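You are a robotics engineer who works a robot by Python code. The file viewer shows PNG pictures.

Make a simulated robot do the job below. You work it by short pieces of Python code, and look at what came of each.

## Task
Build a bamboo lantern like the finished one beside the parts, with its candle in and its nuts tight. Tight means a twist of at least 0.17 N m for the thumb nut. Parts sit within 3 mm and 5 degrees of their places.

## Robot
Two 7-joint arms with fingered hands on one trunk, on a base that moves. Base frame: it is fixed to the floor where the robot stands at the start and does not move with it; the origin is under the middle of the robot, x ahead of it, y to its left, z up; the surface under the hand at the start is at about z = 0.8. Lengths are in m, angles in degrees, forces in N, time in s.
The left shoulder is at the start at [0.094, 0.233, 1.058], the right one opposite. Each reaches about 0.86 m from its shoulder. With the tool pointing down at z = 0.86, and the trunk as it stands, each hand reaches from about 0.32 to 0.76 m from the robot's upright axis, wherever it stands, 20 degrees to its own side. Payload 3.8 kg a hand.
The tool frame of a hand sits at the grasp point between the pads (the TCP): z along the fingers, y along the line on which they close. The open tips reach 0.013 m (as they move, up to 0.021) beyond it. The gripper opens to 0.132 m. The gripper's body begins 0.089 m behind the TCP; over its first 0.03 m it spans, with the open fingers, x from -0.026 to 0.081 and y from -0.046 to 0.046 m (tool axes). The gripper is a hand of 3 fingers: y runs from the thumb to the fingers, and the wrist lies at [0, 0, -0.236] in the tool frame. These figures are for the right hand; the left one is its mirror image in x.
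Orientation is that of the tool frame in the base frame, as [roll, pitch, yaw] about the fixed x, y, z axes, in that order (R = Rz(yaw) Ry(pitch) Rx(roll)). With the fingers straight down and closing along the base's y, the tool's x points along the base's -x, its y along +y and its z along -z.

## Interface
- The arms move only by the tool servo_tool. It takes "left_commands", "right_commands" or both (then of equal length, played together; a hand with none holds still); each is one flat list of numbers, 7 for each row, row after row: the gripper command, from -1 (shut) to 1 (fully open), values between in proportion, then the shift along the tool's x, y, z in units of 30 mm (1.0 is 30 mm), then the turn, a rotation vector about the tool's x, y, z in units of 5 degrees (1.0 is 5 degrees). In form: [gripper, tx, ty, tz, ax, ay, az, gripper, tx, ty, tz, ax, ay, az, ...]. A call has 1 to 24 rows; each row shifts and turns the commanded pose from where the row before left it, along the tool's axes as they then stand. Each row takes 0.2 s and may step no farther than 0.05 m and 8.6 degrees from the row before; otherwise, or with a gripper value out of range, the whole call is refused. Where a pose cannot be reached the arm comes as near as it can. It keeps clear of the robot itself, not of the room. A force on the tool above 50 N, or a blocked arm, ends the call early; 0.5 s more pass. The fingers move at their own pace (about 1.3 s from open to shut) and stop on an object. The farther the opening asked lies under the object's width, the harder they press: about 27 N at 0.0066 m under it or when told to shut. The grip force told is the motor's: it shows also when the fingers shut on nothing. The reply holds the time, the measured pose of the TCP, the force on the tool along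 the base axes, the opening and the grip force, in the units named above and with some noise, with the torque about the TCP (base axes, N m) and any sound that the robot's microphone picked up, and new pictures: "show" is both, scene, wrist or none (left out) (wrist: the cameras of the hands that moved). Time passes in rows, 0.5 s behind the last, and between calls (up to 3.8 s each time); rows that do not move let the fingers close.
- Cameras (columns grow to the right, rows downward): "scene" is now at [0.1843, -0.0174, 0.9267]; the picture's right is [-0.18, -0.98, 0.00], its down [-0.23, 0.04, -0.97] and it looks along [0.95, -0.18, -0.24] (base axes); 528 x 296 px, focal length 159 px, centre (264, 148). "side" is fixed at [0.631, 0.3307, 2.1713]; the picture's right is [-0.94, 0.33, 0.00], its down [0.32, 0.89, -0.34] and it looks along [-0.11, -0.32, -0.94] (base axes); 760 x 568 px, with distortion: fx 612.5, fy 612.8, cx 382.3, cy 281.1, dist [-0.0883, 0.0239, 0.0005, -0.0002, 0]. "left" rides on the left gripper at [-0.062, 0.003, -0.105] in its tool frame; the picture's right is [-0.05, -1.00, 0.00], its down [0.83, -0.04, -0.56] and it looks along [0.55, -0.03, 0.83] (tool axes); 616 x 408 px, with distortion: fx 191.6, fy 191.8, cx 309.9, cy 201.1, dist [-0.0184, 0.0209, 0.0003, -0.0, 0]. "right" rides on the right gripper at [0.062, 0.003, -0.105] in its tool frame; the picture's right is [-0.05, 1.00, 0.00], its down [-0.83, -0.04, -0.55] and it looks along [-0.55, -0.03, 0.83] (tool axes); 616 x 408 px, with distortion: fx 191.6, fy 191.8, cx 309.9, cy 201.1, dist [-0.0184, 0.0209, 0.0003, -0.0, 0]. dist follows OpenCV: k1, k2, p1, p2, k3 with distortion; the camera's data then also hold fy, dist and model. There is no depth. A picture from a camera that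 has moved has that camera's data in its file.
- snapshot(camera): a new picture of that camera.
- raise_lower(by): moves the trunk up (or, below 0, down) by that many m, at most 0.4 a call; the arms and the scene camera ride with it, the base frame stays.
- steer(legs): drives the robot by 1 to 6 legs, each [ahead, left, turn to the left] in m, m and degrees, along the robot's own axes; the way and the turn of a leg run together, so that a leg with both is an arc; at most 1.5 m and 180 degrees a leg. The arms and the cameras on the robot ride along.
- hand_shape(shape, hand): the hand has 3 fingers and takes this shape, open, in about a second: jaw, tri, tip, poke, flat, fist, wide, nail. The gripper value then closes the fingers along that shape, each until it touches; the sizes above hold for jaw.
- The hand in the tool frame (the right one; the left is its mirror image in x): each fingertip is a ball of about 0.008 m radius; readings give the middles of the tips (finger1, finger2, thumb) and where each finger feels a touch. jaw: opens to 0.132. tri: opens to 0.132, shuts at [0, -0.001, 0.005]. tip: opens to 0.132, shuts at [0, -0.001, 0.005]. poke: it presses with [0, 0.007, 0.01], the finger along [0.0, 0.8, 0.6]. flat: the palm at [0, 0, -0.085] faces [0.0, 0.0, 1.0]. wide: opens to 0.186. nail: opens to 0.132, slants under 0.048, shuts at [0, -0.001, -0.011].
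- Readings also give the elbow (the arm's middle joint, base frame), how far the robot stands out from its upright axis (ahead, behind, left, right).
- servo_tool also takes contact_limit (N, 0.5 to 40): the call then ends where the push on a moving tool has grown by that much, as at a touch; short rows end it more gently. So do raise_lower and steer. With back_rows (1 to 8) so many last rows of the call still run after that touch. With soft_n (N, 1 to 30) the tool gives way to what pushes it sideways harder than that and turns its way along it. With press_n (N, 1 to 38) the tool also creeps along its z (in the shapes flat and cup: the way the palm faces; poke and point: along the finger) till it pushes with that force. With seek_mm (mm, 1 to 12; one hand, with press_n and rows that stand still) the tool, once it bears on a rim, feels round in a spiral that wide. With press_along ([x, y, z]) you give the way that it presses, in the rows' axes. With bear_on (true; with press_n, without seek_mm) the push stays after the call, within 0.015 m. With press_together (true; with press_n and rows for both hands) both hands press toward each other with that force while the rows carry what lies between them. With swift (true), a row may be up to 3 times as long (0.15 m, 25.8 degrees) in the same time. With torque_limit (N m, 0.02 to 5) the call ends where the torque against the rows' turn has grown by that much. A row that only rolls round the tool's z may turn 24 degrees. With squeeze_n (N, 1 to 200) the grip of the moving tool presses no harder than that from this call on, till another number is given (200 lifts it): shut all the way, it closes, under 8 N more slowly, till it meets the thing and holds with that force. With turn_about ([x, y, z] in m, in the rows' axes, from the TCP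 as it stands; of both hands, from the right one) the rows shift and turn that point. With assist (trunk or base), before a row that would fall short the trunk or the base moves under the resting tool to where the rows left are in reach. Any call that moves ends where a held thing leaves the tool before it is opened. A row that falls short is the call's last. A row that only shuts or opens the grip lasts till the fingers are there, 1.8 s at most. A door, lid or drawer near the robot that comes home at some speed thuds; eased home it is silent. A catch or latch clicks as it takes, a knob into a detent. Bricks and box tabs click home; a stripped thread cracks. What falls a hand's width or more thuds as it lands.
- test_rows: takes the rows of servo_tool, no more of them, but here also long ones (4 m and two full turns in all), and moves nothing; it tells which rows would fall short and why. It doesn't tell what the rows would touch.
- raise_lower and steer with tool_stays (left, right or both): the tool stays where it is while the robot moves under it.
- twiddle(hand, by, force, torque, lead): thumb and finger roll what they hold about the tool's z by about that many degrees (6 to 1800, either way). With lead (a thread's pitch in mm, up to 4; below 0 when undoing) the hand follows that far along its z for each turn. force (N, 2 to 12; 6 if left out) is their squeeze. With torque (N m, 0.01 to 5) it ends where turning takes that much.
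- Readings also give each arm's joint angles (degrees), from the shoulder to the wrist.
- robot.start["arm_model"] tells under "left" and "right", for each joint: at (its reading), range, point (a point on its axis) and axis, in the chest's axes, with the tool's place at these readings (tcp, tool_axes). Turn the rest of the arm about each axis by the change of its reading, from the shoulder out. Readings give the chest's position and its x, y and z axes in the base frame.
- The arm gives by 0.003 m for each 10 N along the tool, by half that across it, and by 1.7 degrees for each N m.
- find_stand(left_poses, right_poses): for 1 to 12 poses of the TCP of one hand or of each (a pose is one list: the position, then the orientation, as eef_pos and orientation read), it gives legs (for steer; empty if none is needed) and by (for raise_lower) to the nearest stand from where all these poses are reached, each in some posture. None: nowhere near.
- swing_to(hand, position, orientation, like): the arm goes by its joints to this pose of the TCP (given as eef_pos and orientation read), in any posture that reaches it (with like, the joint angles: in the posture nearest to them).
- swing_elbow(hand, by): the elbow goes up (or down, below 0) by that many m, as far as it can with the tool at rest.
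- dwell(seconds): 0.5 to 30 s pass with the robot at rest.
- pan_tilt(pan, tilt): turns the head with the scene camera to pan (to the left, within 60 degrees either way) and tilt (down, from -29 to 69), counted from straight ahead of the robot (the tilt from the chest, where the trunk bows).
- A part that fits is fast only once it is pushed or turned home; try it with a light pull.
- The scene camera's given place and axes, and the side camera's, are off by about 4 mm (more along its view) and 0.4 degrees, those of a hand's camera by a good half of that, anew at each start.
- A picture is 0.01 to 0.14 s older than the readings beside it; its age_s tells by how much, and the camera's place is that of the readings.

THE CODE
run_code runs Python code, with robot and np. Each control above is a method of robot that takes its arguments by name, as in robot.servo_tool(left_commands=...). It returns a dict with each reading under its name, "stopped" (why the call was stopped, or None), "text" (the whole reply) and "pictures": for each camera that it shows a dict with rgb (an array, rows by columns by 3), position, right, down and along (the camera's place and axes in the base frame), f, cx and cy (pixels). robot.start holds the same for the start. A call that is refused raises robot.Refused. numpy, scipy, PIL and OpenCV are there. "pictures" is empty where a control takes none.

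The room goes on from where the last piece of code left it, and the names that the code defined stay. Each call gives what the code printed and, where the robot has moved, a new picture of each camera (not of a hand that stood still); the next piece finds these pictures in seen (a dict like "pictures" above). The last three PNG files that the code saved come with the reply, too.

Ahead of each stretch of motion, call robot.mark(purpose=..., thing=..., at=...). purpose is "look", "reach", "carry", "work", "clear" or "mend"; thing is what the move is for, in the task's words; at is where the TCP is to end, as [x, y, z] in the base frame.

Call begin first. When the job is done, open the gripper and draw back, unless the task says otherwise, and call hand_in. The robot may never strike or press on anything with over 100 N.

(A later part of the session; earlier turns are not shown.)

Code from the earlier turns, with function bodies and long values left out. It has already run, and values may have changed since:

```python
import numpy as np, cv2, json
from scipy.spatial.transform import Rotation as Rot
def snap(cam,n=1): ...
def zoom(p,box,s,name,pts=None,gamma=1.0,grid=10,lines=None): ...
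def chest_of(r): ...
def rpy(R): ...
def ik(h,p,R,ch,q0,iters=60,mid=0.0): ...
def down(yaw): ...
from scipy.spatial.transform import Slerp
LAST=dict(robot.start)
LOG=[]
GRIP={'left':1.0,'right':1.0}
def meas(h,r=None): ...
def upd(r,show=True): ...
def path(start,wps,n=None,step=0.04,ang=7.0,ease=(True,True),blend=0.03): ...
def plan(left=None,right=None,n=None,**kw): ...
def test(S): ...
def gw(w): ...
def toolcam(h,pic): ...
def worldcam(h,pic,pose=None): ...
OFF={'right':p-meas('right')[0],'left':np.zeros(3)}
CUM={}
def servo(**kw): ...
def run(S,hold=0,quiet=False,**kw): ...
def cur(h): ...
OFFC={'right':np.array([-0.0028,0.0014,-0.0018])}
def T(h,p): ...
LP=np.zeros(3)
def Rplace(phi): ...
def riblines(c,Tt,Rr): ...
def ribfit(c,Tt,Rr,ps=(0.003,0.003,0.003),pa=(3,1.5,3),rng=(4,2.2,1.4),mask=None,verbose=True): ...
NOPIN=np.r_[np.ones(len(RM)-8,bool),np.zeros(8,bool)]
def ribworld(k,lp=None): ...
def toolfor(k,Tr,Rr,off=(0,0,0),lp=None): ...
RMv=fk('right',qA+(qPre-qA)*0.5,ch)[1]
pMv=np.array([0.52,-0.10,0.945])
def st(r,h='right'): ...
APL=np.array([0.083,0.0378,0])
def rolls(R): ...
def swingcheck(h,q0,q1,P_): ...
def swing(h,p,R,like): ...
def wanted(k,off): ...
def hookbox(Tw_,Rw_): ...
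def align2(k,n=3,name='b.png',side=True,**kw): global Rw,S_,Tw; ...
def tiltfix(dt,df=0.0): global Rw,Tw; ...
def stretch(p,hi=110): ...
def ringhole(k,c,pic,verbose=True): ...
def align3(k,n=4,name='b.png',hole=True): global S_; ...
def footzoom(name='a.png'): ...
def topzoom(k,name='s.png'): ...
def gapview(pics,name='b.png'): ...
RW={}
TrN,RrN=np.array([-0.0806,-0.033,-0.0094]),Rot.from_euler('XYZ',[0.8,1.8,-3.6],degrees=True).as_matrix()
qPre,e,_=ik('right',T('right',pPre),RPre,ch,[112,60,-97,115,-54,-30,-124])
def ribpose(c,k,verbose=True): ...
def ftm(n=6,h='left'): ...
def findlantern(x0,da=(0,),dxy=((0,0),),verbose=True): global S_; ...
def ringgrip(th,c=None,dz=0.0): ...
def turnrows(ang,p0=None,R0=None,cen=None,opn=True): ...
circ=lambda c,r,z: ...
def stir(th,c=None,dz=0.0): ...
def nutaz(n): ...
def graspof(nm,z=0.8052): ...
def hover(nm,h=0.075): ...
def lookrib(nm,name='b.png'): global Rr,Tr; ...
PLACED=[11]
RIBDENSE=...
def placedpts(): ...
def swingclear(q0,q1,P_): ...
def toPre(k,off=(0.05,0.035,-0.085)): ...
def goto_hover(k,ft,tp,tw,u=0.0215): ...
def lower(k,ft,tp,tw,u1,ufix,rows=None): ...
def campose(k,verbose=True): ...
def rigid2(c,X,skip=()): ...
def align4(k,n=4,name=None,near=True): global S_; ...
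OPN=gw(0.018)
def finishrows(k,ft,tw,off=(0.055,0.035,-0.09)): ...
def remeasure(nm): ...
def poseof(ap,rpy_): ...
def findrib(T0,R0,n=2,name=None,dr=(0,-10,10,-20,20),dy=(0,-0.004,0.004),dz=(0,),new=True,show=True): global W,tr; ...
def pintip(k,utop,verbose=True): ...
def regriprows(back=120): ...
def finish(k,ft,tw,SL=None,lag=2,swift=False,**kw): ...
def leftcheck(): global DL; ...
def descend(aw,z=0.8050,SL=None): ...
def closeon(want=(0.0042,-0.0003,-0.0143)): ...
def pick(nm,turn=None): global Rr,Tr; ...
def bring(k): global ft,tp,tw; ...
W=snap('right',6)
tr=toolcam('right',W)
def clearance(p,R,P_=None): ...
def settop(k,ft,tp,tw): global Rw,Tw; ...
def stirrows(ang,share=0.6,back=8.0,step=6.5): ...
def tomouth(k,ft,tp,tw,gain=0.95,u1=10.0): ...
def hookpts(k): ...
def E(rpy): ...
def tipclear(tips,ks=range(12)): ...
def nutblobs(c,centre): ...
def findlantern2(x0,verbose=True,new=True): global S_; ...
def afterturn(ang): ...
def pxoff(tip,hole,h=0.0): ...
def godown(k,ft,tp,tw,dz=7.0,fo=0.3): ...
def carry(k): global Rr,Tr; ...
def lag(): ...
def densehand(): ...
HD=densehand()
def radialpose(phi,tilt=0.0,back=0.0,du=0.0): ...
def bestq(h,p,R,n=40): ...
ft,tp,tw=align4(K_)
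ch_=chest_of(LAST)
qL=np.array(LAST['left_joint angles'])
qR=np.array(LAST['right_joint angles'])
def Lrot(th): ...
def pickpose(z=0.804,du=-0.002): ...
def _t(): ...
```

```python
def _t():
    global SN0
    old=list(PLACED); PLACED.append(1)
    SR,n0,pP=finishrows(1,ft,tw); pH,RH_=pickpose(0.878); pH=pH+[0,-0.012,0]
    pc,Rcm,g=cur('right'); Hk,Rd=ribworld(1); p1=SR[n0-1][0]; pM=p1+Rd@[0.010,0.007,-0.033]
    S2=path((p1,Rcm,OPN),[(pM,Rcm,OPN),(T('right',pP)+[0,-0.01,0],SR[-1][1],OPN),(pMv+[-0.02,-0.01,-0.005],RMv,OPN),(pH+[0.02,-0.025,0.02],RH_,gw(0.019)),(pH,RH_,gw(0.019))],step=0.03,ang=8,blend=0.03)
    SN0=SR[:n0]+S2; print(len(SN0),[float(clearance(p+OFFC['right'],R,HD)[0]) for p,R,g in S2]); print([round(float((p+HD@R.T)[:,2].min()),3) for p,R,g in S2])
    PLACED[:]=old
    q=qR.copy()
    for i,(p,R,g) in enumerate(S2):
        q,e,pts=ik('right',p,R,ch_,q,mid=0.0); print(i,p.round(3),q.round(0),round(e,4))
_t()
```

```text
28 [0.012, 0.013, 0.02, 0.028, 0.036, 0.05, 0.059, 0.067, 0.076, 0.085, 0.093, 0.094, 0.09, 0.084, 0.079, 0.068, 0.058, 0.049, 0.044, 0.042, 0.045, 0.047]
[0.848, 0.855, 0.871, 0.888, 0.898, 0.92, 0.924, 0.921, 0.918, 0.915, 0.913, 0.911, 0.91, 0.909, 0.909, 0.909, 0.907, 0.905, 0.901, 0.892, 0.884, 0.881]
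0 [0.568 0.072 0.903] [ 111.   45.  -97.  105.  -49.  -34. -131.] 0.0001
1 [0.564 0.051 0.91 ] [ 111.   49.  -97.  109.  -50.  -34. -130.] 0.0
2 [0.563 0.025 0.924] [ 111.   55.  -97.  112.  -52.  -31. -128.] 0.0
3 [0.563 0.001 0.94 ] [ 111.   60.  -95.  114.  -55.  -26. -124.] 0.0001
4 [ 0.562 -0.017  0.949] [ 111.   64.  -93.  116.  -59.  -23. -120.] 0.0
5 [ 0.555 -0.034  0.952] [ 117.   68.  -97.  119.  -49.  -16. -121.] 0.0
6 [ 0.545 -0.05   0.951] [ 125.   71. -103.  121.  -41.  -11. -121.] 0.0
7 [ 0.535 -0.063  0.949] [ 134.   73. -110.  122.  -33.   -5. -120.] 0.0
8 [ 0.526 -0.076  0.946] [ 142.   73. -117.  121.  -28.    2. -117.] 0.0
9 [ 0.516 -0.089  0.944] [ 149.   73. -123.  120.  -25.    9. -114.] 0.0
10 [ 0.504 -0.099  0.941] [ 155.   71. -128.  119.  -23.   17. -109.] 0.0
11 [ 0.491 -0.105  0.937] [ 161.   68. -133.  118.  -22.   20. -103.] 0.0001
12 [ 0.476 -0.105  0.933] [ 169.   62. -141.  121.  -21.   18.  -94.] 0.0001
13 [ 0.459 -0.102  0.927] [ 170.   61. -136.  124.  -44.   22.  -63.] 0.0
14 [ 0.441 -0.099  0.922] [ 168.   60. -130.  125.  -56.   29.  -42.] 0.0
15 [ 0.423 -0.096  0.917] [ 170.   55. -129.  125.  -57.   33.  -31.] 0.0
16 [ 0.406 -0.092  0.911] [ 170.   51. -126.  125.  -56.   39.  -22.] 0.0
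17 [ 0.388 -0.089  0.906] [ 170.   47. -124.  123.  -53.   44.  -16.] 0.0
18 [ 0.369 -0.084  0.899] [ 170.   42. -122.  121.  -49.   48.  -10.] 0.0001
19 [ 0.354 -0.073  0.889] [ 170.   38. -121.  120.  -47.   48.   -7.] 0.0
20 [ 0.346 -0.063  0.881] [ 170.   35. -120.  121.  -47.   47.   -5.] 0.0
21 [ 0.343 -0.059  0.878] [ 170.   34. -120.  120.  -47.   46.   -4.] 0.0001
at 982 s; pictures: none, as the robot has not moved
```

```python
_=test({'right':SN0[6:]}); print(len(SN0))
```

```text
test: every row is in reach
right fingertips at the last pose, as now bent (base frame): [[0.354, -0.068, 0.889], [0.33, -0.068, 0.889], [0.342, -0.049, 0.89]]
28
at 982 s; pictures: scene, side
```

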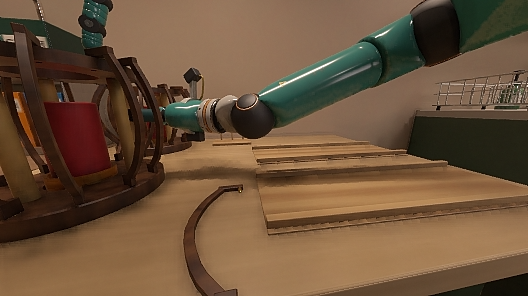

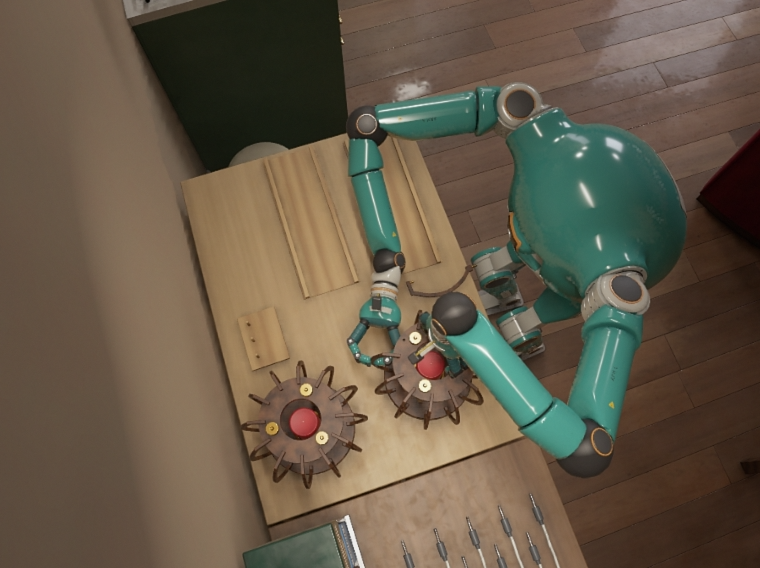

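```python
robot.mark(purpose='clear',thing='rib',at=[float(x) for x in SN0[10][0]]); r=run({'right':SN0[:6]},quiet=True); st(r); PLACED.append(1)
robot.mark(purpose='reach',thing='rib',at=[float(x) for x in pickpose()[0]]); r=run({'right':SN0[6:]}); afterturn(LP[2]); aw=lookrib('N0')
```

```text
983.4 [0.5693, 0.0803, 0.9014] w 0.0162 g 0.0 F [-0.5, -0.1, 0.2] [[11.4, 17.5, -10.9], [-11.2, 16.5, -10.5], [0.5, -16.8, -11.7]] touch None
t 988.2 stopped: None
  right [0.3422, -0.0589, 0.8781] [180.0, 0.0, 0.7] F [0.5, -0.4, 0.1] T [-0.03, 0.0, -0.02] w 0.0181 g 0.1 q [161.4, 38.2, -111.2, 120.8, -56.7, 54.1, 4.1]
  | right joints allow a turn about the tool's z of: [170.0, -190.0]
lantern [-14.32   8.32 288.54] nuts [0, 1] [[0.55, -0.01], [-0.04, -0.12]] holes 1 [0.15]
twists [(11, 0.4), (10, 4.1), (9, -0.0), (8, -0.0), (7, -0.0), (6, -2.8), (5, -1.3), (4, -2.4), (3, -1.3), (2, -0.9), (1, -0.0)]
  n 127 med 0.21 score 129 apex [  3.13 -12.34  85.53] roll,pitch,yaw [162.7    0.02  -2.28] foot [-81.3  20.6  75.3]
  apex by reading [ 0.3452 -0.0465  0.7926] yaw -1.5 side [ 0.3452 -0.0463  0.8037] cmd-read [ 0.6 -0.2 -0.1]
at 988 s; pictures: scene, right, side, b.png
```

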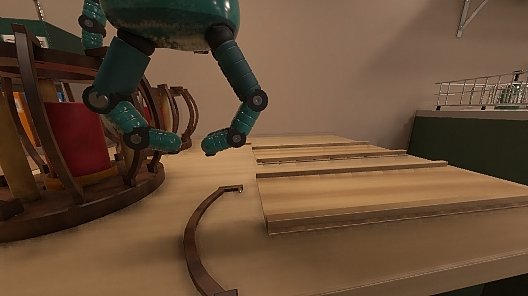

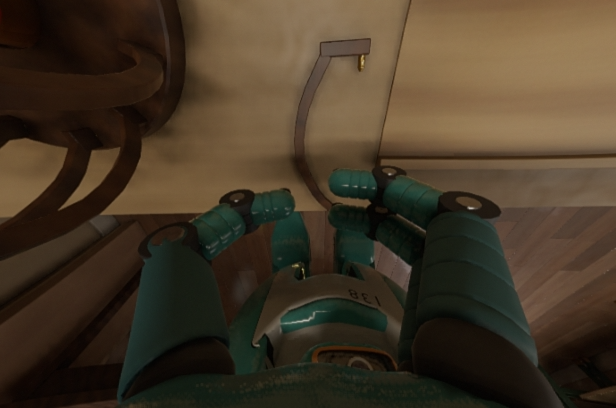

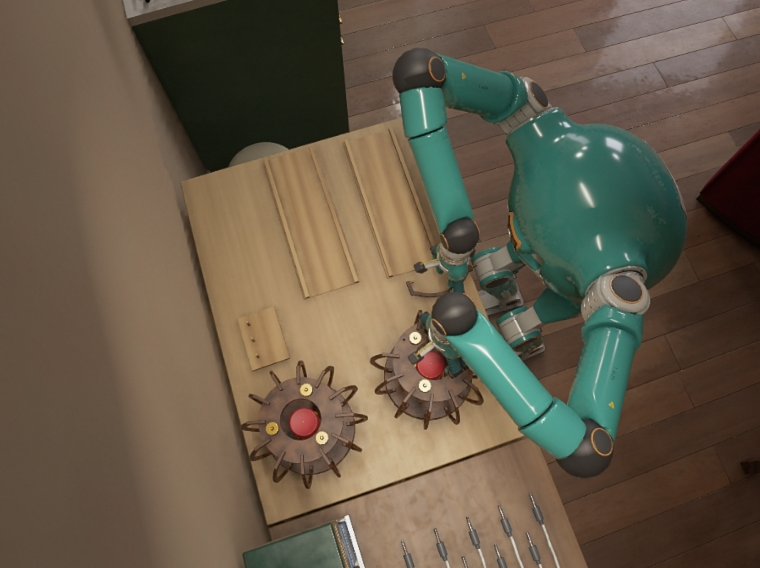

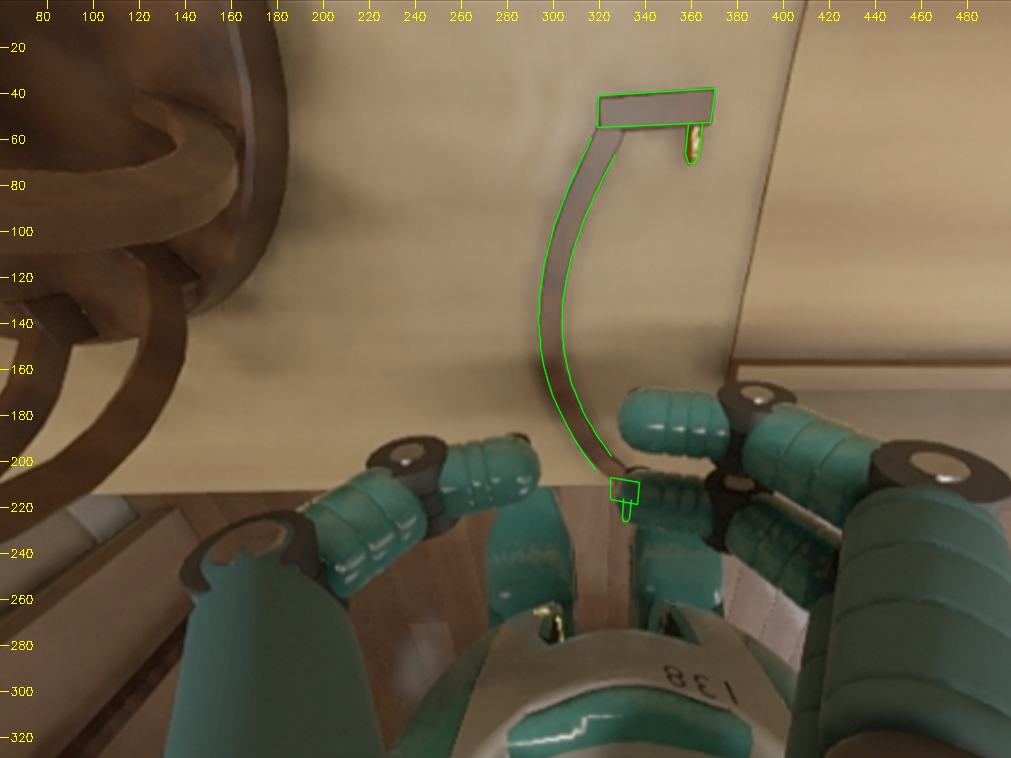

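```python
def flatfit(name='b.png'):
    global W,tr
    W=snap('right',3); tr=toolcam('right',W); c=worldcam('right',W); T1,R1=RW['N0']; T1=T1-OFF['right']
    T2,R2=ribfit(c,T1,R1,ps=(0.004,0.004,0.0004),pa=(0.3,0.3,3),rng=(6,4,2.2,1.4),mask=NOPIN)
    pm,Rm=meas('right'); print('  apex (read frame)',(T2+R2@APL).round(4),'yaw %.1f'%np.degrees(np.arctan2(R2[1,0],R2[0,0])),'in tool',((Rm.T@(T2+R2@APL-pm))*1e3).round(1))
    if name: zoom(W,(230,10,430,250),4,name,None,0.8,20,riblines(c,T2,R2))
    return T2,R2
TN,RN=flatfit()
```

```text
ribfit d [-1.37 -0.79 -0.34 -0.   -0.33 -0.1   0.35] n 125 med 0.25
  apex (read frame) [ 0.3438 -0.0471  0.8034] yaw 0.4 in tool [  1.7 -11.8  74.7]
at 988 s; pictures: b.png
```

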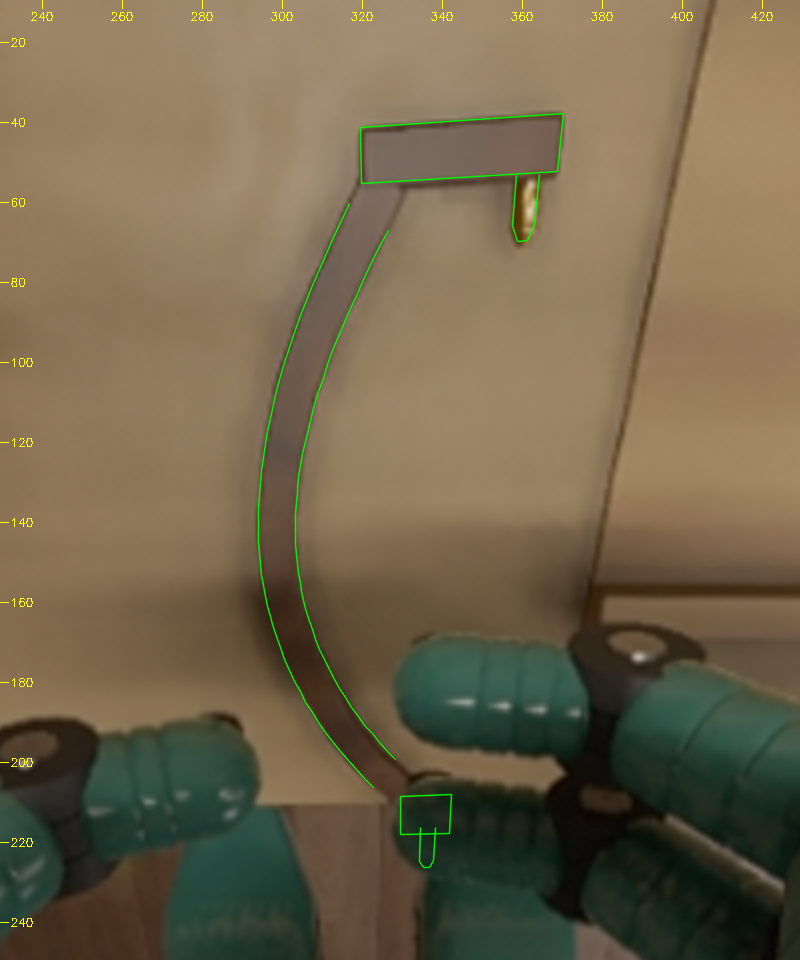

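```python
ap_=TN+RN@(APL+[-0.001,0,0]); pg=np.array([ap_[0],ap_[1]-0.0005,0.8030]); Rg=down(0.4)
r=run(plan(right=[(pg+[0,0,0.03],Rg),(pg,Rg)],step=0.022,blend=0.01),quiet=True); st(r); print((cur('right')[0]-meas('right')[0])*1e3); RW['N0']=(TN+OFF['right'],RN)
W=snap('right',3); tr=toolcam('right',W); c_=worldcam('right',W); T2,R2=ribfit(c_,TN,RN,ps=(0.003,0.003,0.0004),pa=(0.3,0.3,2),rng=(4,2.2,1.4),mask=NOPIN); pm,Rm=meas('right'); Tr,Rr=Rm.T@(T2-pm),Rm.T@R2; print((Tr+Rr@APL)*1e3,rolls(Rr))
zoom(W,(200,0,500,330),3,'b.png',None,0.7,20,riblines(c_,T2,R2));
```

```text
989.8 [0.3415, -0.0486, 0.8022] w 0.0181 g 0.1 F [0.0, -0.1, 0.3] [[11.4, 17.5, -10.9], [-11.2, 16.5, -10.5], [-0.2, -18.4, -13.3]] touch None
[1.2977 1.0306 0.8   ]
  ribfit d [-1.05 -0.6   0.36  0.13 -0.4  -0.06  0.07] n 116 med 0.27
[ 1.2531 -0.917  -1.5376] [-179.751    -0.5913    0.021 ]
at 990 s; pictures: scene, right, side, b.png
```

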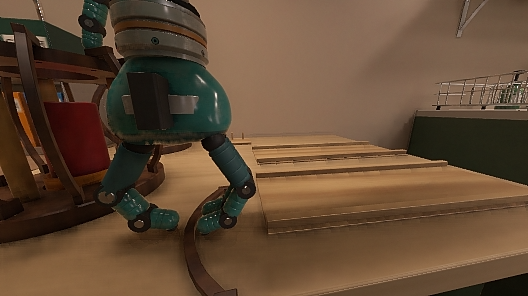

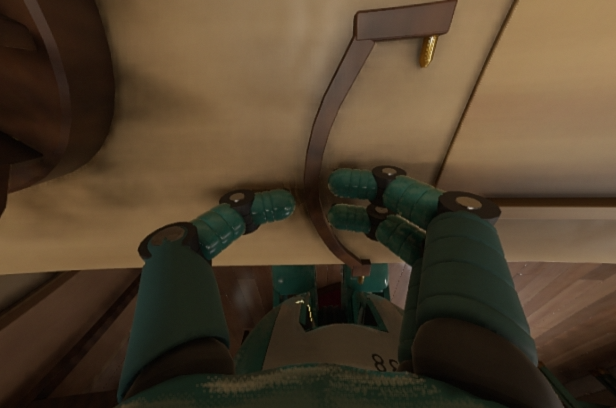

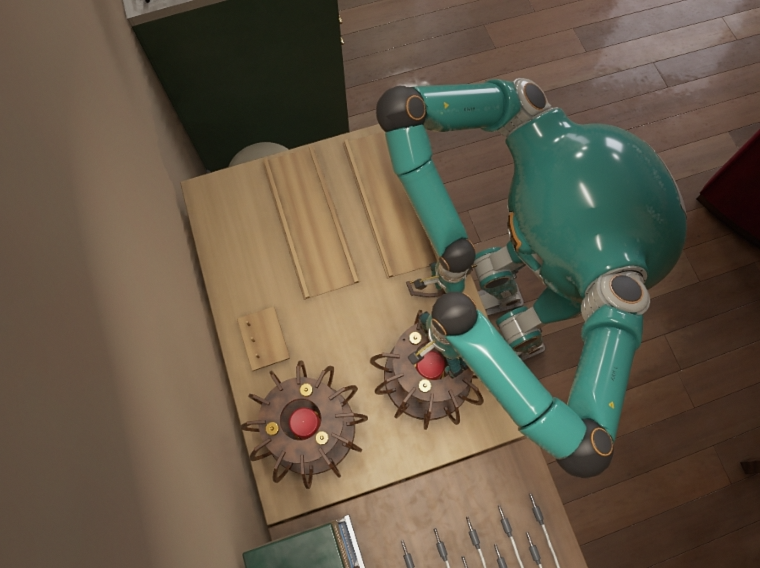

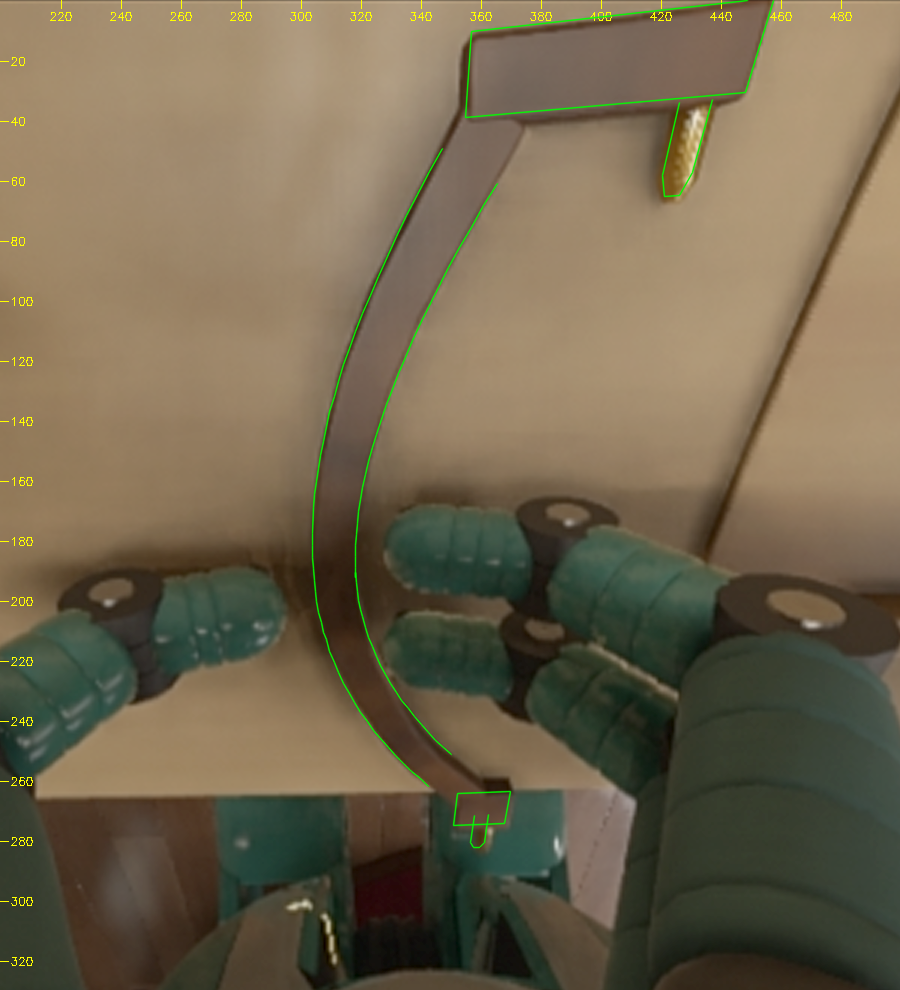

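```python
g=GRIP['right']; r=upd(servo(right_commands=[g,0,0,0,0,0,0]*4,press_n=3),False); CUM.pop('right',None); st(r); print(r['text'][-300:])
assert r['right_eef_pos'][2]<0.8005
g=gw(0.001); r=upd(servo(right_commands=[g,0,0,0,0,0,0]*3,press_n=3,squeeze_n=5),False); GRIP['right']=g; CUM.pop('right',None); st(r)
pm2,Rm2=meas('right'); Tr,Rr=findrib(Rm2.T@(T2-pm2),Rm2.T@R2,3,'b.png',dr=(0,),dy=(0,))
```

```text
990.8 [0.3424, -0.0482, 0.7994] w 0.0181 g 0.1 F [-0.6, 0.6, -0.5] [[11.4, 17.5, -10.9], [-11.2, 16.5, -10.5], [-0.2, -18.4, -13.3]] touch None
0.0, -190.0]
trunk travel left (down, up): [-0.346, 0.136]
robot x, y, heading: [0.0008, -0.0777, 0.4]
stands out: [0.519, 0.28, 0.514, 0.297]
chest position: [0.051, -0.0811, 1.0447]
chest axes: [[0.8709, 0.0029, -0.4915], [-0.0033, 1.0, 0.0], [0.4915, 0.0016, 0.8709]]
head pan, tilt: [-10.6, 13.7]
992.8 [0.3424, -0.0479, 0.7994] w 0.006 g 5.6 F [-0.1, 0.2, 2.9] [[12.6, 9.3, -10.4], [-12.1, 9.8, -9.2], [-0.6, -14.1, -11.3]] touch [[13.2, 2.6, -5.8], [-15.1, 5.1, -4.5], [-2.4, -6.6, -7.0]]
  n 109 med 0.32 score 96 apex [ 0.96 -4.06 -4.72] roll,pitch,yaw [179.5   -0.93  -0.86] foot [-82.6  32.5  -3.7]
at 993 s; pictures: scene, right, side, b.png
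```

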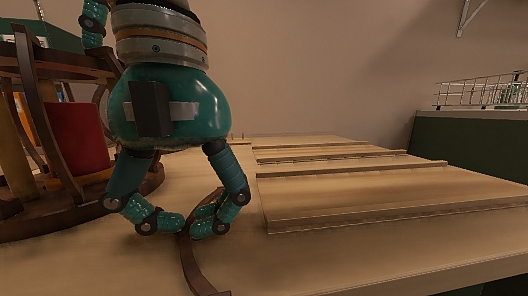

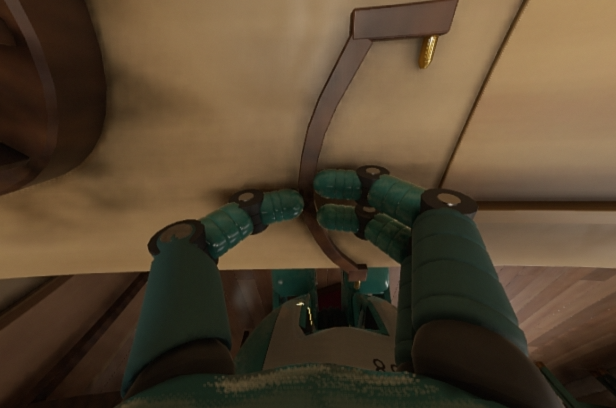

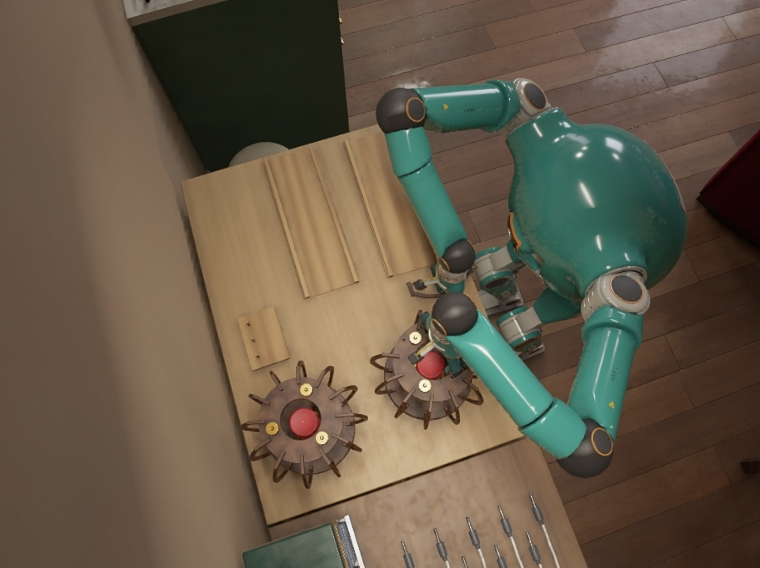

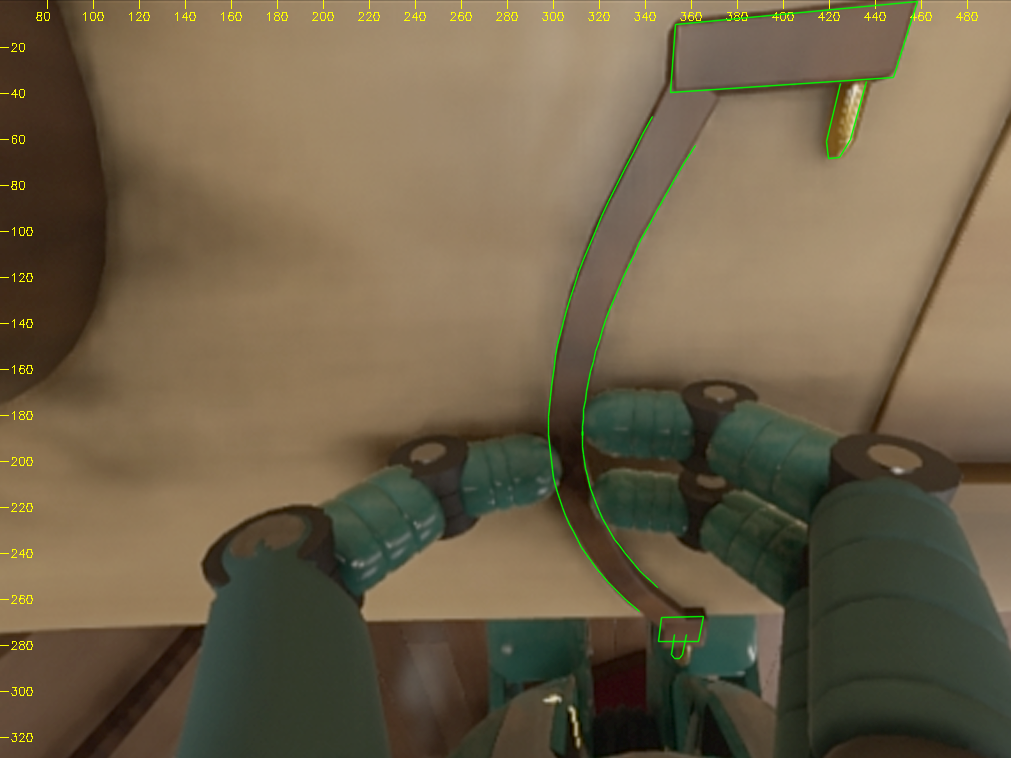

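```python
robot.mark(purpose='carry',thing='rib',at=[0.47,-0.085,0.925]); g=GRIP['right']
r=upd(servo(right_commands=[g,0,0,-0.004/0.03,0,0,0]+[g,0,0,-0.007/0.03,0,0,0]*2),False); CUM.pop('right',None); st(r)
Tr,Rr=findrib(Tr,Rr,3,'b.png',dr=(0,-8,8),dy=(0,0.003))
```

```text
993.9 [0.3425, -0.0485, 0.8158] w 0.0053 g 5.1 F [-0.1, 0.0, -0.4] [[12.6, 9.3, -10.4], [-12.1, 9.8, -9.2], [-0.2, -12.9, -12.1]] touch [[15.1, 3.9, -4.1], [-14.3, 4.0, -5.1], [-3.3, -7.1, -5.8]]
  n 109 med 0.28 score 100 apex [ 0.71 -3.8  -3.47] roll,pitch,yaw [-178.37    1.11   -1.2 ] foot [-83.1  32.3  -4.1]
at 994 s; pictures: scene, right, side, b.png
```

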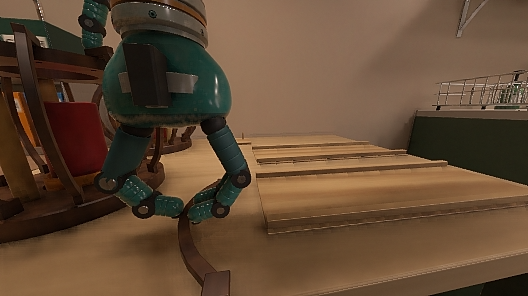

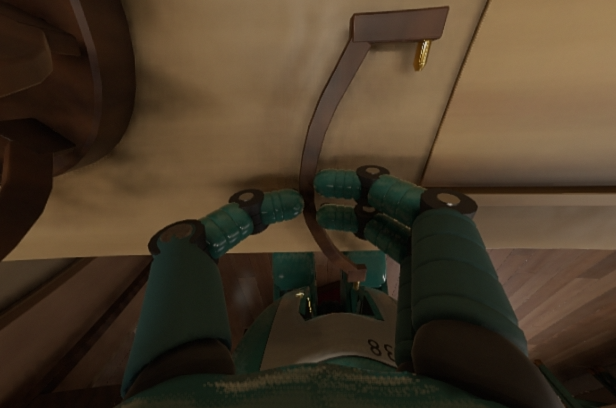

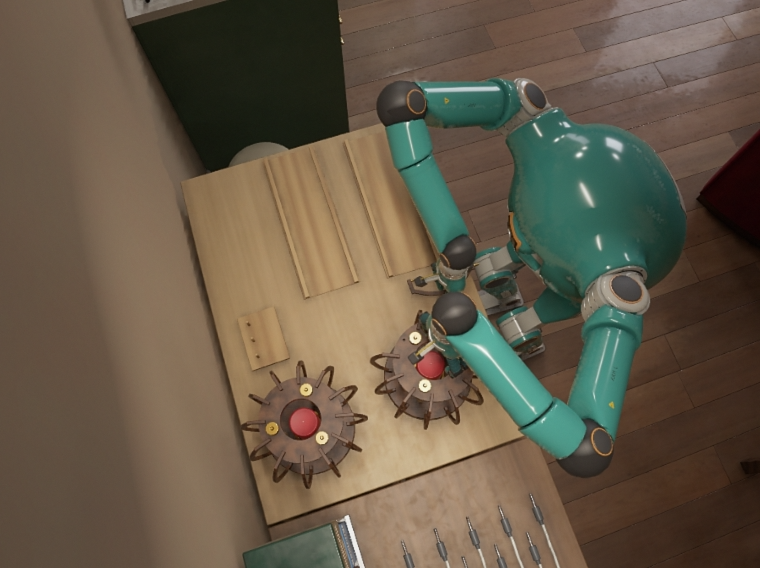

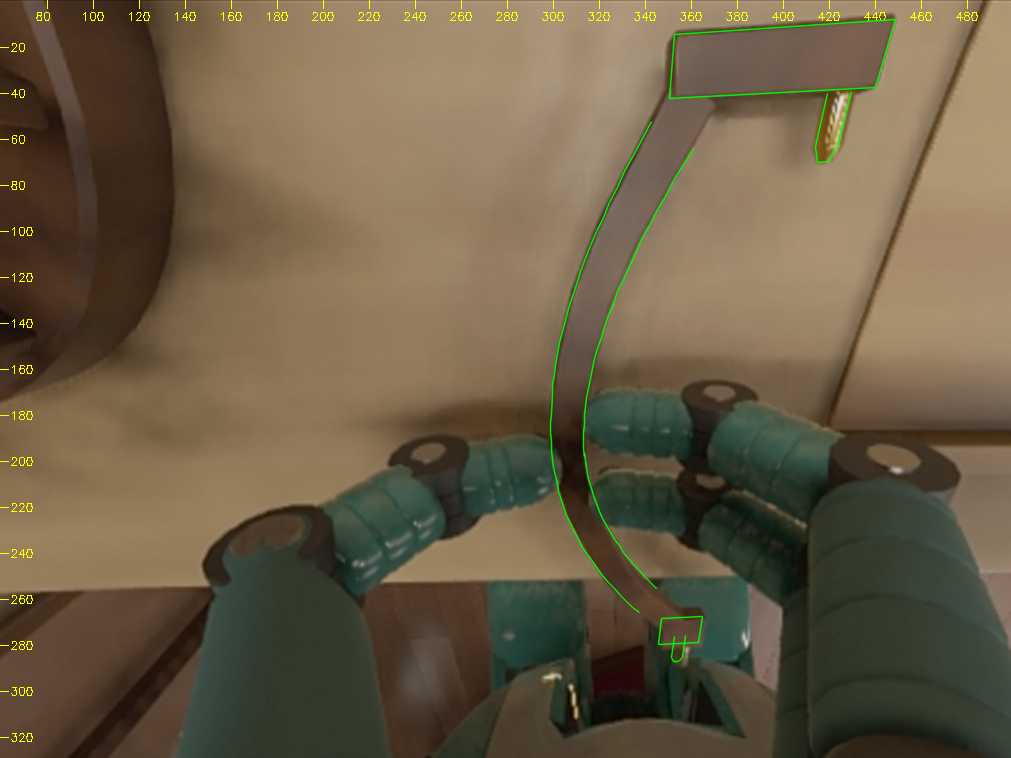

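```python
def ribup(az):
    """upright rib with its bow toward azimuth az"""
    return Rplace(az)
print(Rplace(0).round(2))
HKC=np.array([0.1562,0.0005,0.0]); TIPZ=0.0048
def leftfor(Tw_,Rw_,dz=0.0):
    """left TCP pose (same frame as the rib) that pinches the hook from above: thumb on the +w side, camera inside"""
    z=-Rw_[:,0]; y=-Rw_[:,2]; R=np.c_[np.cross(y,z),y,z]; return Tw_+Rw_@HKC-z*(TIPZ+dz),R
RwH=ribup(185); TwH=np.array([0.503,-0.082,0.8470])      # read frame of the right hand
RrH=RwH@Rr.T; pRH=TwH-RrH@Tr; pLH,RLH=leftfor(TwH,RwH,0.035); print(pRH,rpy(RrH),pLH,rpy(RLH), 'thumb',np.degrees(np.arctan2(*(-RLH[:2,1])[::-1]))%360)
def _t():
    global SH
    pc,Rcm,g=cur('right'); sl=Slerp([0,1],Rot.from_matrix([Rcm,RrH]))
    SR=path((pc,Rcm,g),[(pc+[0,-0.003,0.04],Rcm,g),(np.array([0.39,-0.085,0.905]),sl(0.3).as_matrix(),g),(np.array([0.44,-0.095,0.93]),sl(0.7).as_matrix(),g),(pRH,RrH,g)],step=0.022,ang=7.5,blend=0.03)
    pL,RL,gL=cur('left'); SL=path((pL,RL,gL),[(pL+[0.005,-0.012,0.04],RL,gw(0.06)),(pLH+[-0.005,0.04,0.012],RLH,gw(0.03)),(pLH,RLH,gw(0.022))],step=0.025,blend=0.03)
    SL=[(pL,RL,gL)]*(len(SR)-len(SL))+SL; SH={'left':SL,'right':SR}; print(len(SR),len(SL))
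    HL=HD*[-1,1,1]; q=np.array(LAST['right_joint angles'])
    for (p,R,g),(pl,Rl,gl) in zip(SR,SL):
        X=p+(Tr+RIBDENSE@Rr.T)@R.T; Y=p+HD@R.T; Z=pl+HL@Rl.T; q,e,_=ik('right',p,R,chest_of(LAST),q,25,0.2)
        print(p.round(3),'rib z %.3f hand z %.3f'%(X[:,2].min(),Y[:,2].min()),'ribs',clearance(p+OFFC['right'],R,np.r_[HD,Tr+RIBDENSE@Rr.T])[0],'hands %.3f'%np.linalg.norm(np.r_[X,Y][:,None]-Z[None],axis=2).min(),q.round(0))
    test(SH)
_t()
```

```text
[[ 0.  1. -0.]
 [ 0.  0.  1.]
 [ 1.  0.  0.]]
[ 0.4689 -0.0816  0.9294] [  45.7953  -88.3668 -132.4136] [ 0.5025 -0.082   1.043 ] [-180.    0. -175.] thumb 275.0
21 21
[ 0.342 -0.048  0.822] rib z 0.823 hand z 0.825 ribs 0.033 hands 0.103 [135.  37. -92. 120. -80.  71.  19.]
[ 0.342 -0.05   0.838] rib z 0.839 hand z 0.841 ribs 0.035 hands 0.100 [131.  38. -86. 120. -80.  77.  19.]
[ 0.345 -0.053  0.854] rib z 0.855 hand z 0.856 ribs 0.039 hands 0.099 [131.  40. -83. 121. -80.  79.  18.]
[ 0.353 -0.059  0.867] rib z 0.860 hand z 0.867 ribs 0.045 hands 0.107 [130.  44. -80. 126. -84.  78.  15.]
[ 0.363 -0.066  0.877] rib z 0.861 hand z 0.874 ribs 0.047 hands 0.118 [128.  49. -77. 130. -89.  77.  12.]
[ 0.372 -0.072  0.887] rib z 0.862 hand z 0.881 ribs 0.053 hands 0.127 [126.  53. -75. 134. -93.  75.   7.]
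[ 0.379 -0.077  0.893] rib z 0.860 hand z 0.884 ribs 0.062 hands 0.135 [122.  58. -72. 138. -97.  72.   3.]
[ 0.387 -0.081  0.9  ] rib z 0.857 hand z 0.886 ribs 0.068 hands 0.143 [ 118.   62.  -69.  141. -102.   69.   -3.]
[ 0.395 -0.084  0.906] rib z 0.855 hand z 0.888 ribs 0.074 hands 0.145 [ 112.   66.  -65.  143. -106.   65.   -9.]
[ 0.403 -0.087  0.911] rib z 0.853 hand z 0.891 ribs 0.079 hands 0.150 [ 106.   70.  -61.  144. -108.   60.  -17.]
[ 0.413 -0.089  0.916] rib z 0.851 hand z 0.893 ribs 0.083 hands 0.152 [  98.   73.  -56.  143. -110.   53.  -26.]
[ 0.42  -0.091  0.92 ] rib z 0.849 hand z 0.895 ribs 0.086 hands 0.144 [  91.   75.  -51.  142. -110.   46.  -35.]
[ 0.428 -0.092  0.924] rib z 0.848 hand z 0.897 ribs 0.089 hands 0.125 [  84.   77.  -48.  141. -108.   39.  -47.]
[ 0.434 -0.093  0.926] rib z 0.846 hand z 0.898 ribs 0.091 hands 0.105 [  79.   78.  -46.  138. -103.   31.  -60.]
[ 0.44  -0.093  0.928] rib z 0.845 hand z 0.900 ribs 0.093 hands 0.087 [ 76.  78. -46. 135. -91.  23. -79.]
[ 0.447 -0.091  0.929] rib z 0.844 hand z 0.902 ribs 0.094 hands 0.074 [  69.   74.  -41.  130.  -75.   23. -103.]
[ 0.453 -0.089  0.93 ] rib z 0.844 hand z 0.903 ribs 0.093 hands 0.065 [  60.   64.  -29.  125.  -68.   32. -120.]
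[ 0.459 -0.086  0.93 ] rib z 0.844 hand z 0.892 ribs 0.091 hands 0.057 [  54.   51.  -19.  119.  -68.   44. -130.]
[ 0.465 -0.084  0.93 ] rib z 0.845 hand z 0.880 ribs 0.087 hands 0.046 [  52.   39.  -11.  113.  -69.   57. -138.]
[ 0.468 -0.082  0.929] rib z 0.846 hand z 0.873 ribs 0.085 hands 0.043 [  52.   31.   -6.  110.  -70.   65. -143.]
[ 0.469 -0.082  0.929] rib z 0.847 hand z 0.871 ribs 0.084 hands 0.043 [  52.   27.   -3.  109.  -72.   69. -143.]
  test: every row is in reach
left fingertips at the last pose, as now bent (base frame): [[0.51, -0.039, 1.038], [0.486, -0.041, 1.037], [0.506, -0.124, 1.039]]
right fingertips at the last pose, as now bent (base frame): [[0.478, -0.092, 0.941], [0.48, -0.091, 0.917], [0.457, -0.094, 0.929]]
at 994 s; pictures: scene, side
```

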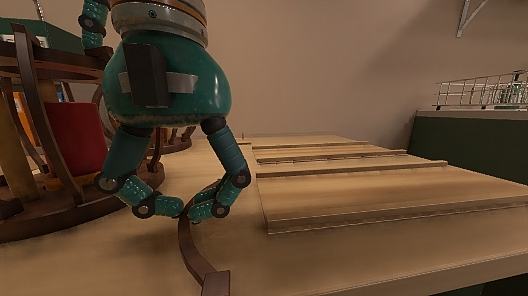

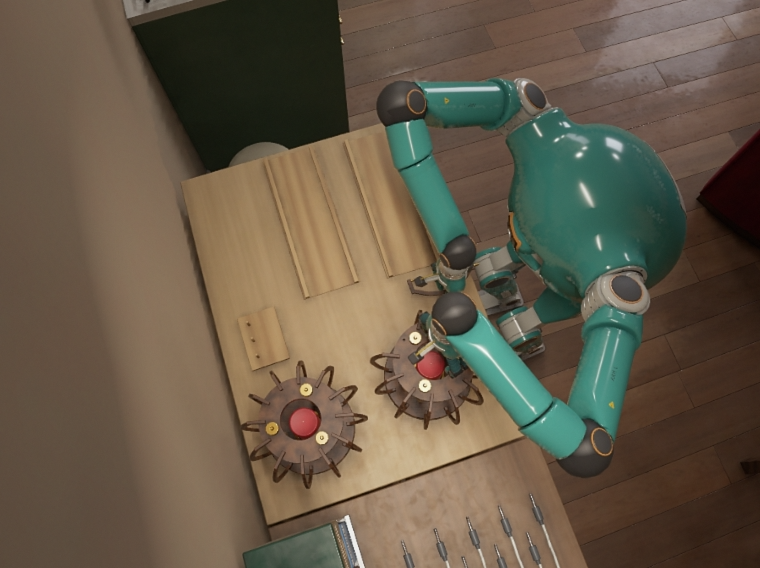

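```python
def _t():
    PTS=np.r_[HD,Tr+RIBDENSE@Rr.T]
    qM=[np.array(l['right_joint angles']) for l in LOG if 'right_eef_pos' in l and np.linalg.norm(np.array(l['right_eef_pos'])-pMv)<0.004]; print([q.round(0) for q in qM[-2:]])
    for az in (160,175,185):
        RwH=ribup(az); RrH=RwH@Rr.T; pRH=np.array([0.515,-0.085,0.8470])-RrH@Tr
        for pm_ in (pMv,pMv+[-0.02,-0.03,0]):
            q0,e,_=ik('right',pm_,RMv,chest_of(LAST),qM[-1]); q1,e1,pts=ik('right',pRH,RrH,chest_of(LAST),[110,72,-100,118,-110,-30,-80],mid=0.02)
            print(az,pm_,q0.round(0),q1.round(0),pts[3].round(2),'clear %.3f'%swingclear(q0,q1,PTS),swingcheck('right',q0,q1,PTS).min(1))
_t()
```

```text
[array([107.,  72., -63., 112., -70.,  50., -69.]), array([111.,  72., -66., 112., -68.,  49., -69.])]
160 [ 0.52  -0.1    0.945] [110.  72. -67. 112. -69.  48. -70.] [  98.   75.  -89.  128.  -79.  -24. -116.] [ 0.32 -0.55  1.04] clear 0.055 [0.835 0.179 0.25 ]
160 [ 0.5   -0.13   0.945] [108.  79. -65. 117. -66.  48. -72.] [  98.   75.  -89.  128.  -79.  -24. -116.] [ 0.32 -0.55  1.04] clear 0.062 [0.837 0.186 0.271]
175 [ 0.52  -0.1    0.945] [110.  72. -67. 112. -69.  48. -70.] [ 112.   74. -105.  117. -124.  -35.  -68.] [ 0.33 -0.54  1.08] clear 0.075 [0.845 0.197 0.247]
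175 [ 0.5   -0.13   0.945] [108.  79. -65. 117. -66.  48. -72.] [ 112.   74. -105.  117. -124.  -35.  -68.] [ 0.33 -0.54  1.08] clear 0.078 [0.847 0.202 0.267]
185 [ 0.52  -0.1    0.945] [110.  72. -67. 112. -69.  48. -70.] [ 118.   70. -112.  107. -137.  -47.  -53.] [ 0.35 -0.52  1.09] clear 0.082 [0.847 0.201 0.24 ]
185 [ 0.5   -0.13   0.945] [108.  79. -65. 117. -66.  48. -72.] [ 118.   70. -112.  107. -137.  -47.  -53.] [ 0.35 -0.52  1.09] clear 0.086 [0.847 0.207 0.259]
at 994 s; pictures: none, as the robot has not moved
```

```python
pc,Rcm,g=cur('right'); sl=Slerp([0,1],Rot.from_matrix([Rcm,RMv])); pL,RL,gL=cur('left')
SR=path((pc,Rcm,g),[(pc+[0,-0.003,0.035],Rcm,g),(np.array([0.43,-0.085,0.915]),sl(0.35).as_matrix(),g),(pMv,RMv,g)],step=0.025,ang=7.5,blend=0.03)
pW=np.array([0.485,0.025,1.052]); SL=path((pL,RL,gL),[(pL+[0.003,-0.004,0.04],RL,gw(0.06)),(pW,RLH,gw(0.022))],n=len(SR)-4,blend=0.03); SL=[(pL,RL,gL)]*4+SL
S={'left':SL,'right':SR}; print(len(SL),len(SR),'hands',min(np.linalg.norm((p+np.r_[HD,Tr+RIBDENSE@Rr.T]@R.T)[:,None]-(pl+(HD*[-1,1,1])@Rl.T)[None],axis=2).min() for (p,R,_),(pl,Rl,_) in zip(SR,SL)),'ribs',min(clearance(p+OFFC['right'],R,np.r_[HD,Tr+RIBDENSE@Rr.T])[0] for p,R,_ in SR))
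assert 'every row is in reach' in test(S)['text']
r=run(S); st(r); Tr,Rr=findrib(Tr,Rr,3,None,dr=(0,-8,8),dy=(0,0.003)); assert ribfit.info[0]>80
RwH=ribup(185); RrH=RwH@Rr.T; TwH=np.array([0.512,-0.082,0.8470]); pRH=TwH-RrH@Tr; q0=np.array(LAST['right_joint angles']); q1,e1,pts=ik('right',pRH,RrH,chest_of(LAST),[118,70,-112,107,-137,-47,-53],mid=0.02)
PTS=np.r_[HD,Tr+RIBDENSE@Rr.T]; d_=swingclear(q0,q1,PTS); a_=swingcheck('right',q0,q1,PTS).min(1); print(q1.round(0),d_,a_); assert d_>0.04 and a_[0]>0.84
r=swing('right',pRH,RrH,q1); st(r); Tr,Rr=findrib(Tr,Rr,3,'b.png',dr=(0,-8,8),dy=(0,0.003))
```

```text
14 14 hands 0.08624287094209063 ribs 0.027
  test: every row is in reach
left fingertips at the last pose, as now bent (base frame): [[0.493, 0.068, 1.047], [0.469, 0.066, 1.046], [0.488, -0.018, 1.048]]
right fingertips at the last pose, as now bent (base frame): [[0.533, -0.108, 0.955], [0.517, -0.118, 0.94], [0.51, -0.101, 0.959]]
t 997.2 stopped: None
  left [0.4832, 0.0255, 1.0522] [179.7, 0.2, -174.8] F [0.8, 0.0, 0.1] T [0.02, 0.02, 0.01] w 0.0198 g 0.0 q [140.3, 59.6, -73.5, 93.2, -63.9, 105.3, -15.9]
  right [0.521, -0.1012, 0.9463] [-146.4, -34.8, 29.8] F [-0.3, 0.9, -0.7] T [0.05, -0.01, 0.03] w 0.004 g 5.0 q [126.8, 74.8, -88.8, 112.1, -57.2, 38.3, -77.4]
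  | right_touch: [[0.0158, 0.0046, -0.0024], [-0.0156, 0.0036, -0.0035], [-0.0038, -0.0073, -0.0042]]
  | left joints allow a turn about the tool's z of: [160.0, -200.0]
  | right joints allow a turn about the tool's z of: [310.0, -100.0]
997.2 [0.521, -0.1012, 0.9463] w 0.004 g 5.0 F [-0.3, 0.9, -0.7] [[12.4, 9.0, -9.0], [-12.1, 9.8, -9.2], [0.0, -13.1, -11.5]] touch [[15.8, 4.6, -2.4], [-15.6, 3.6, -3.5], [-3.8, -7.3, -4.2]]
  n 119 med 0.26 score 108 apex [ 0.9  -3.58 -3.82] roll,pitch,yaw [177.71   1.97  -1.52] foot [-83.   31.9  -8.1]
[ 119.   68. -113.  104. -140.  -52.  -51.] 0.08274571879628859 [0.847 0.204 0.246]
Traceback (most recent call last):
  File "code343", line 9, in <module>
    r=swing('right',pRH,RrH,q1); st(r); Tr,Rr=findrib(Tr,Rr,3,'b.png',dr=(0,-8,8),dy=(0,0.003))
  File "code209", line 3, in swing
    r=upd(robot.swing_to(hand=h,position=[float(x) for x in p],orientation=[float(x) for x in rpy(R)],like=[float(x) for x in like]),False); CUM[h]=(np.array(p,float),R.copy());
          ~~~~~~~~~~~~~~^^^^^^^^^^^^^^^^^^^^^^^^^^^^^^^^^^^^^^^^^^^^^^^^^^^^^^^^^^^^^^^^^^^^^^^^^^^^^^^^^^^^^^^^^^^^^^^^^^^^^^^^^^^^
Refused: it found no way there; nothing moved
at 997 s; pictures: scene, right, left, side
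```

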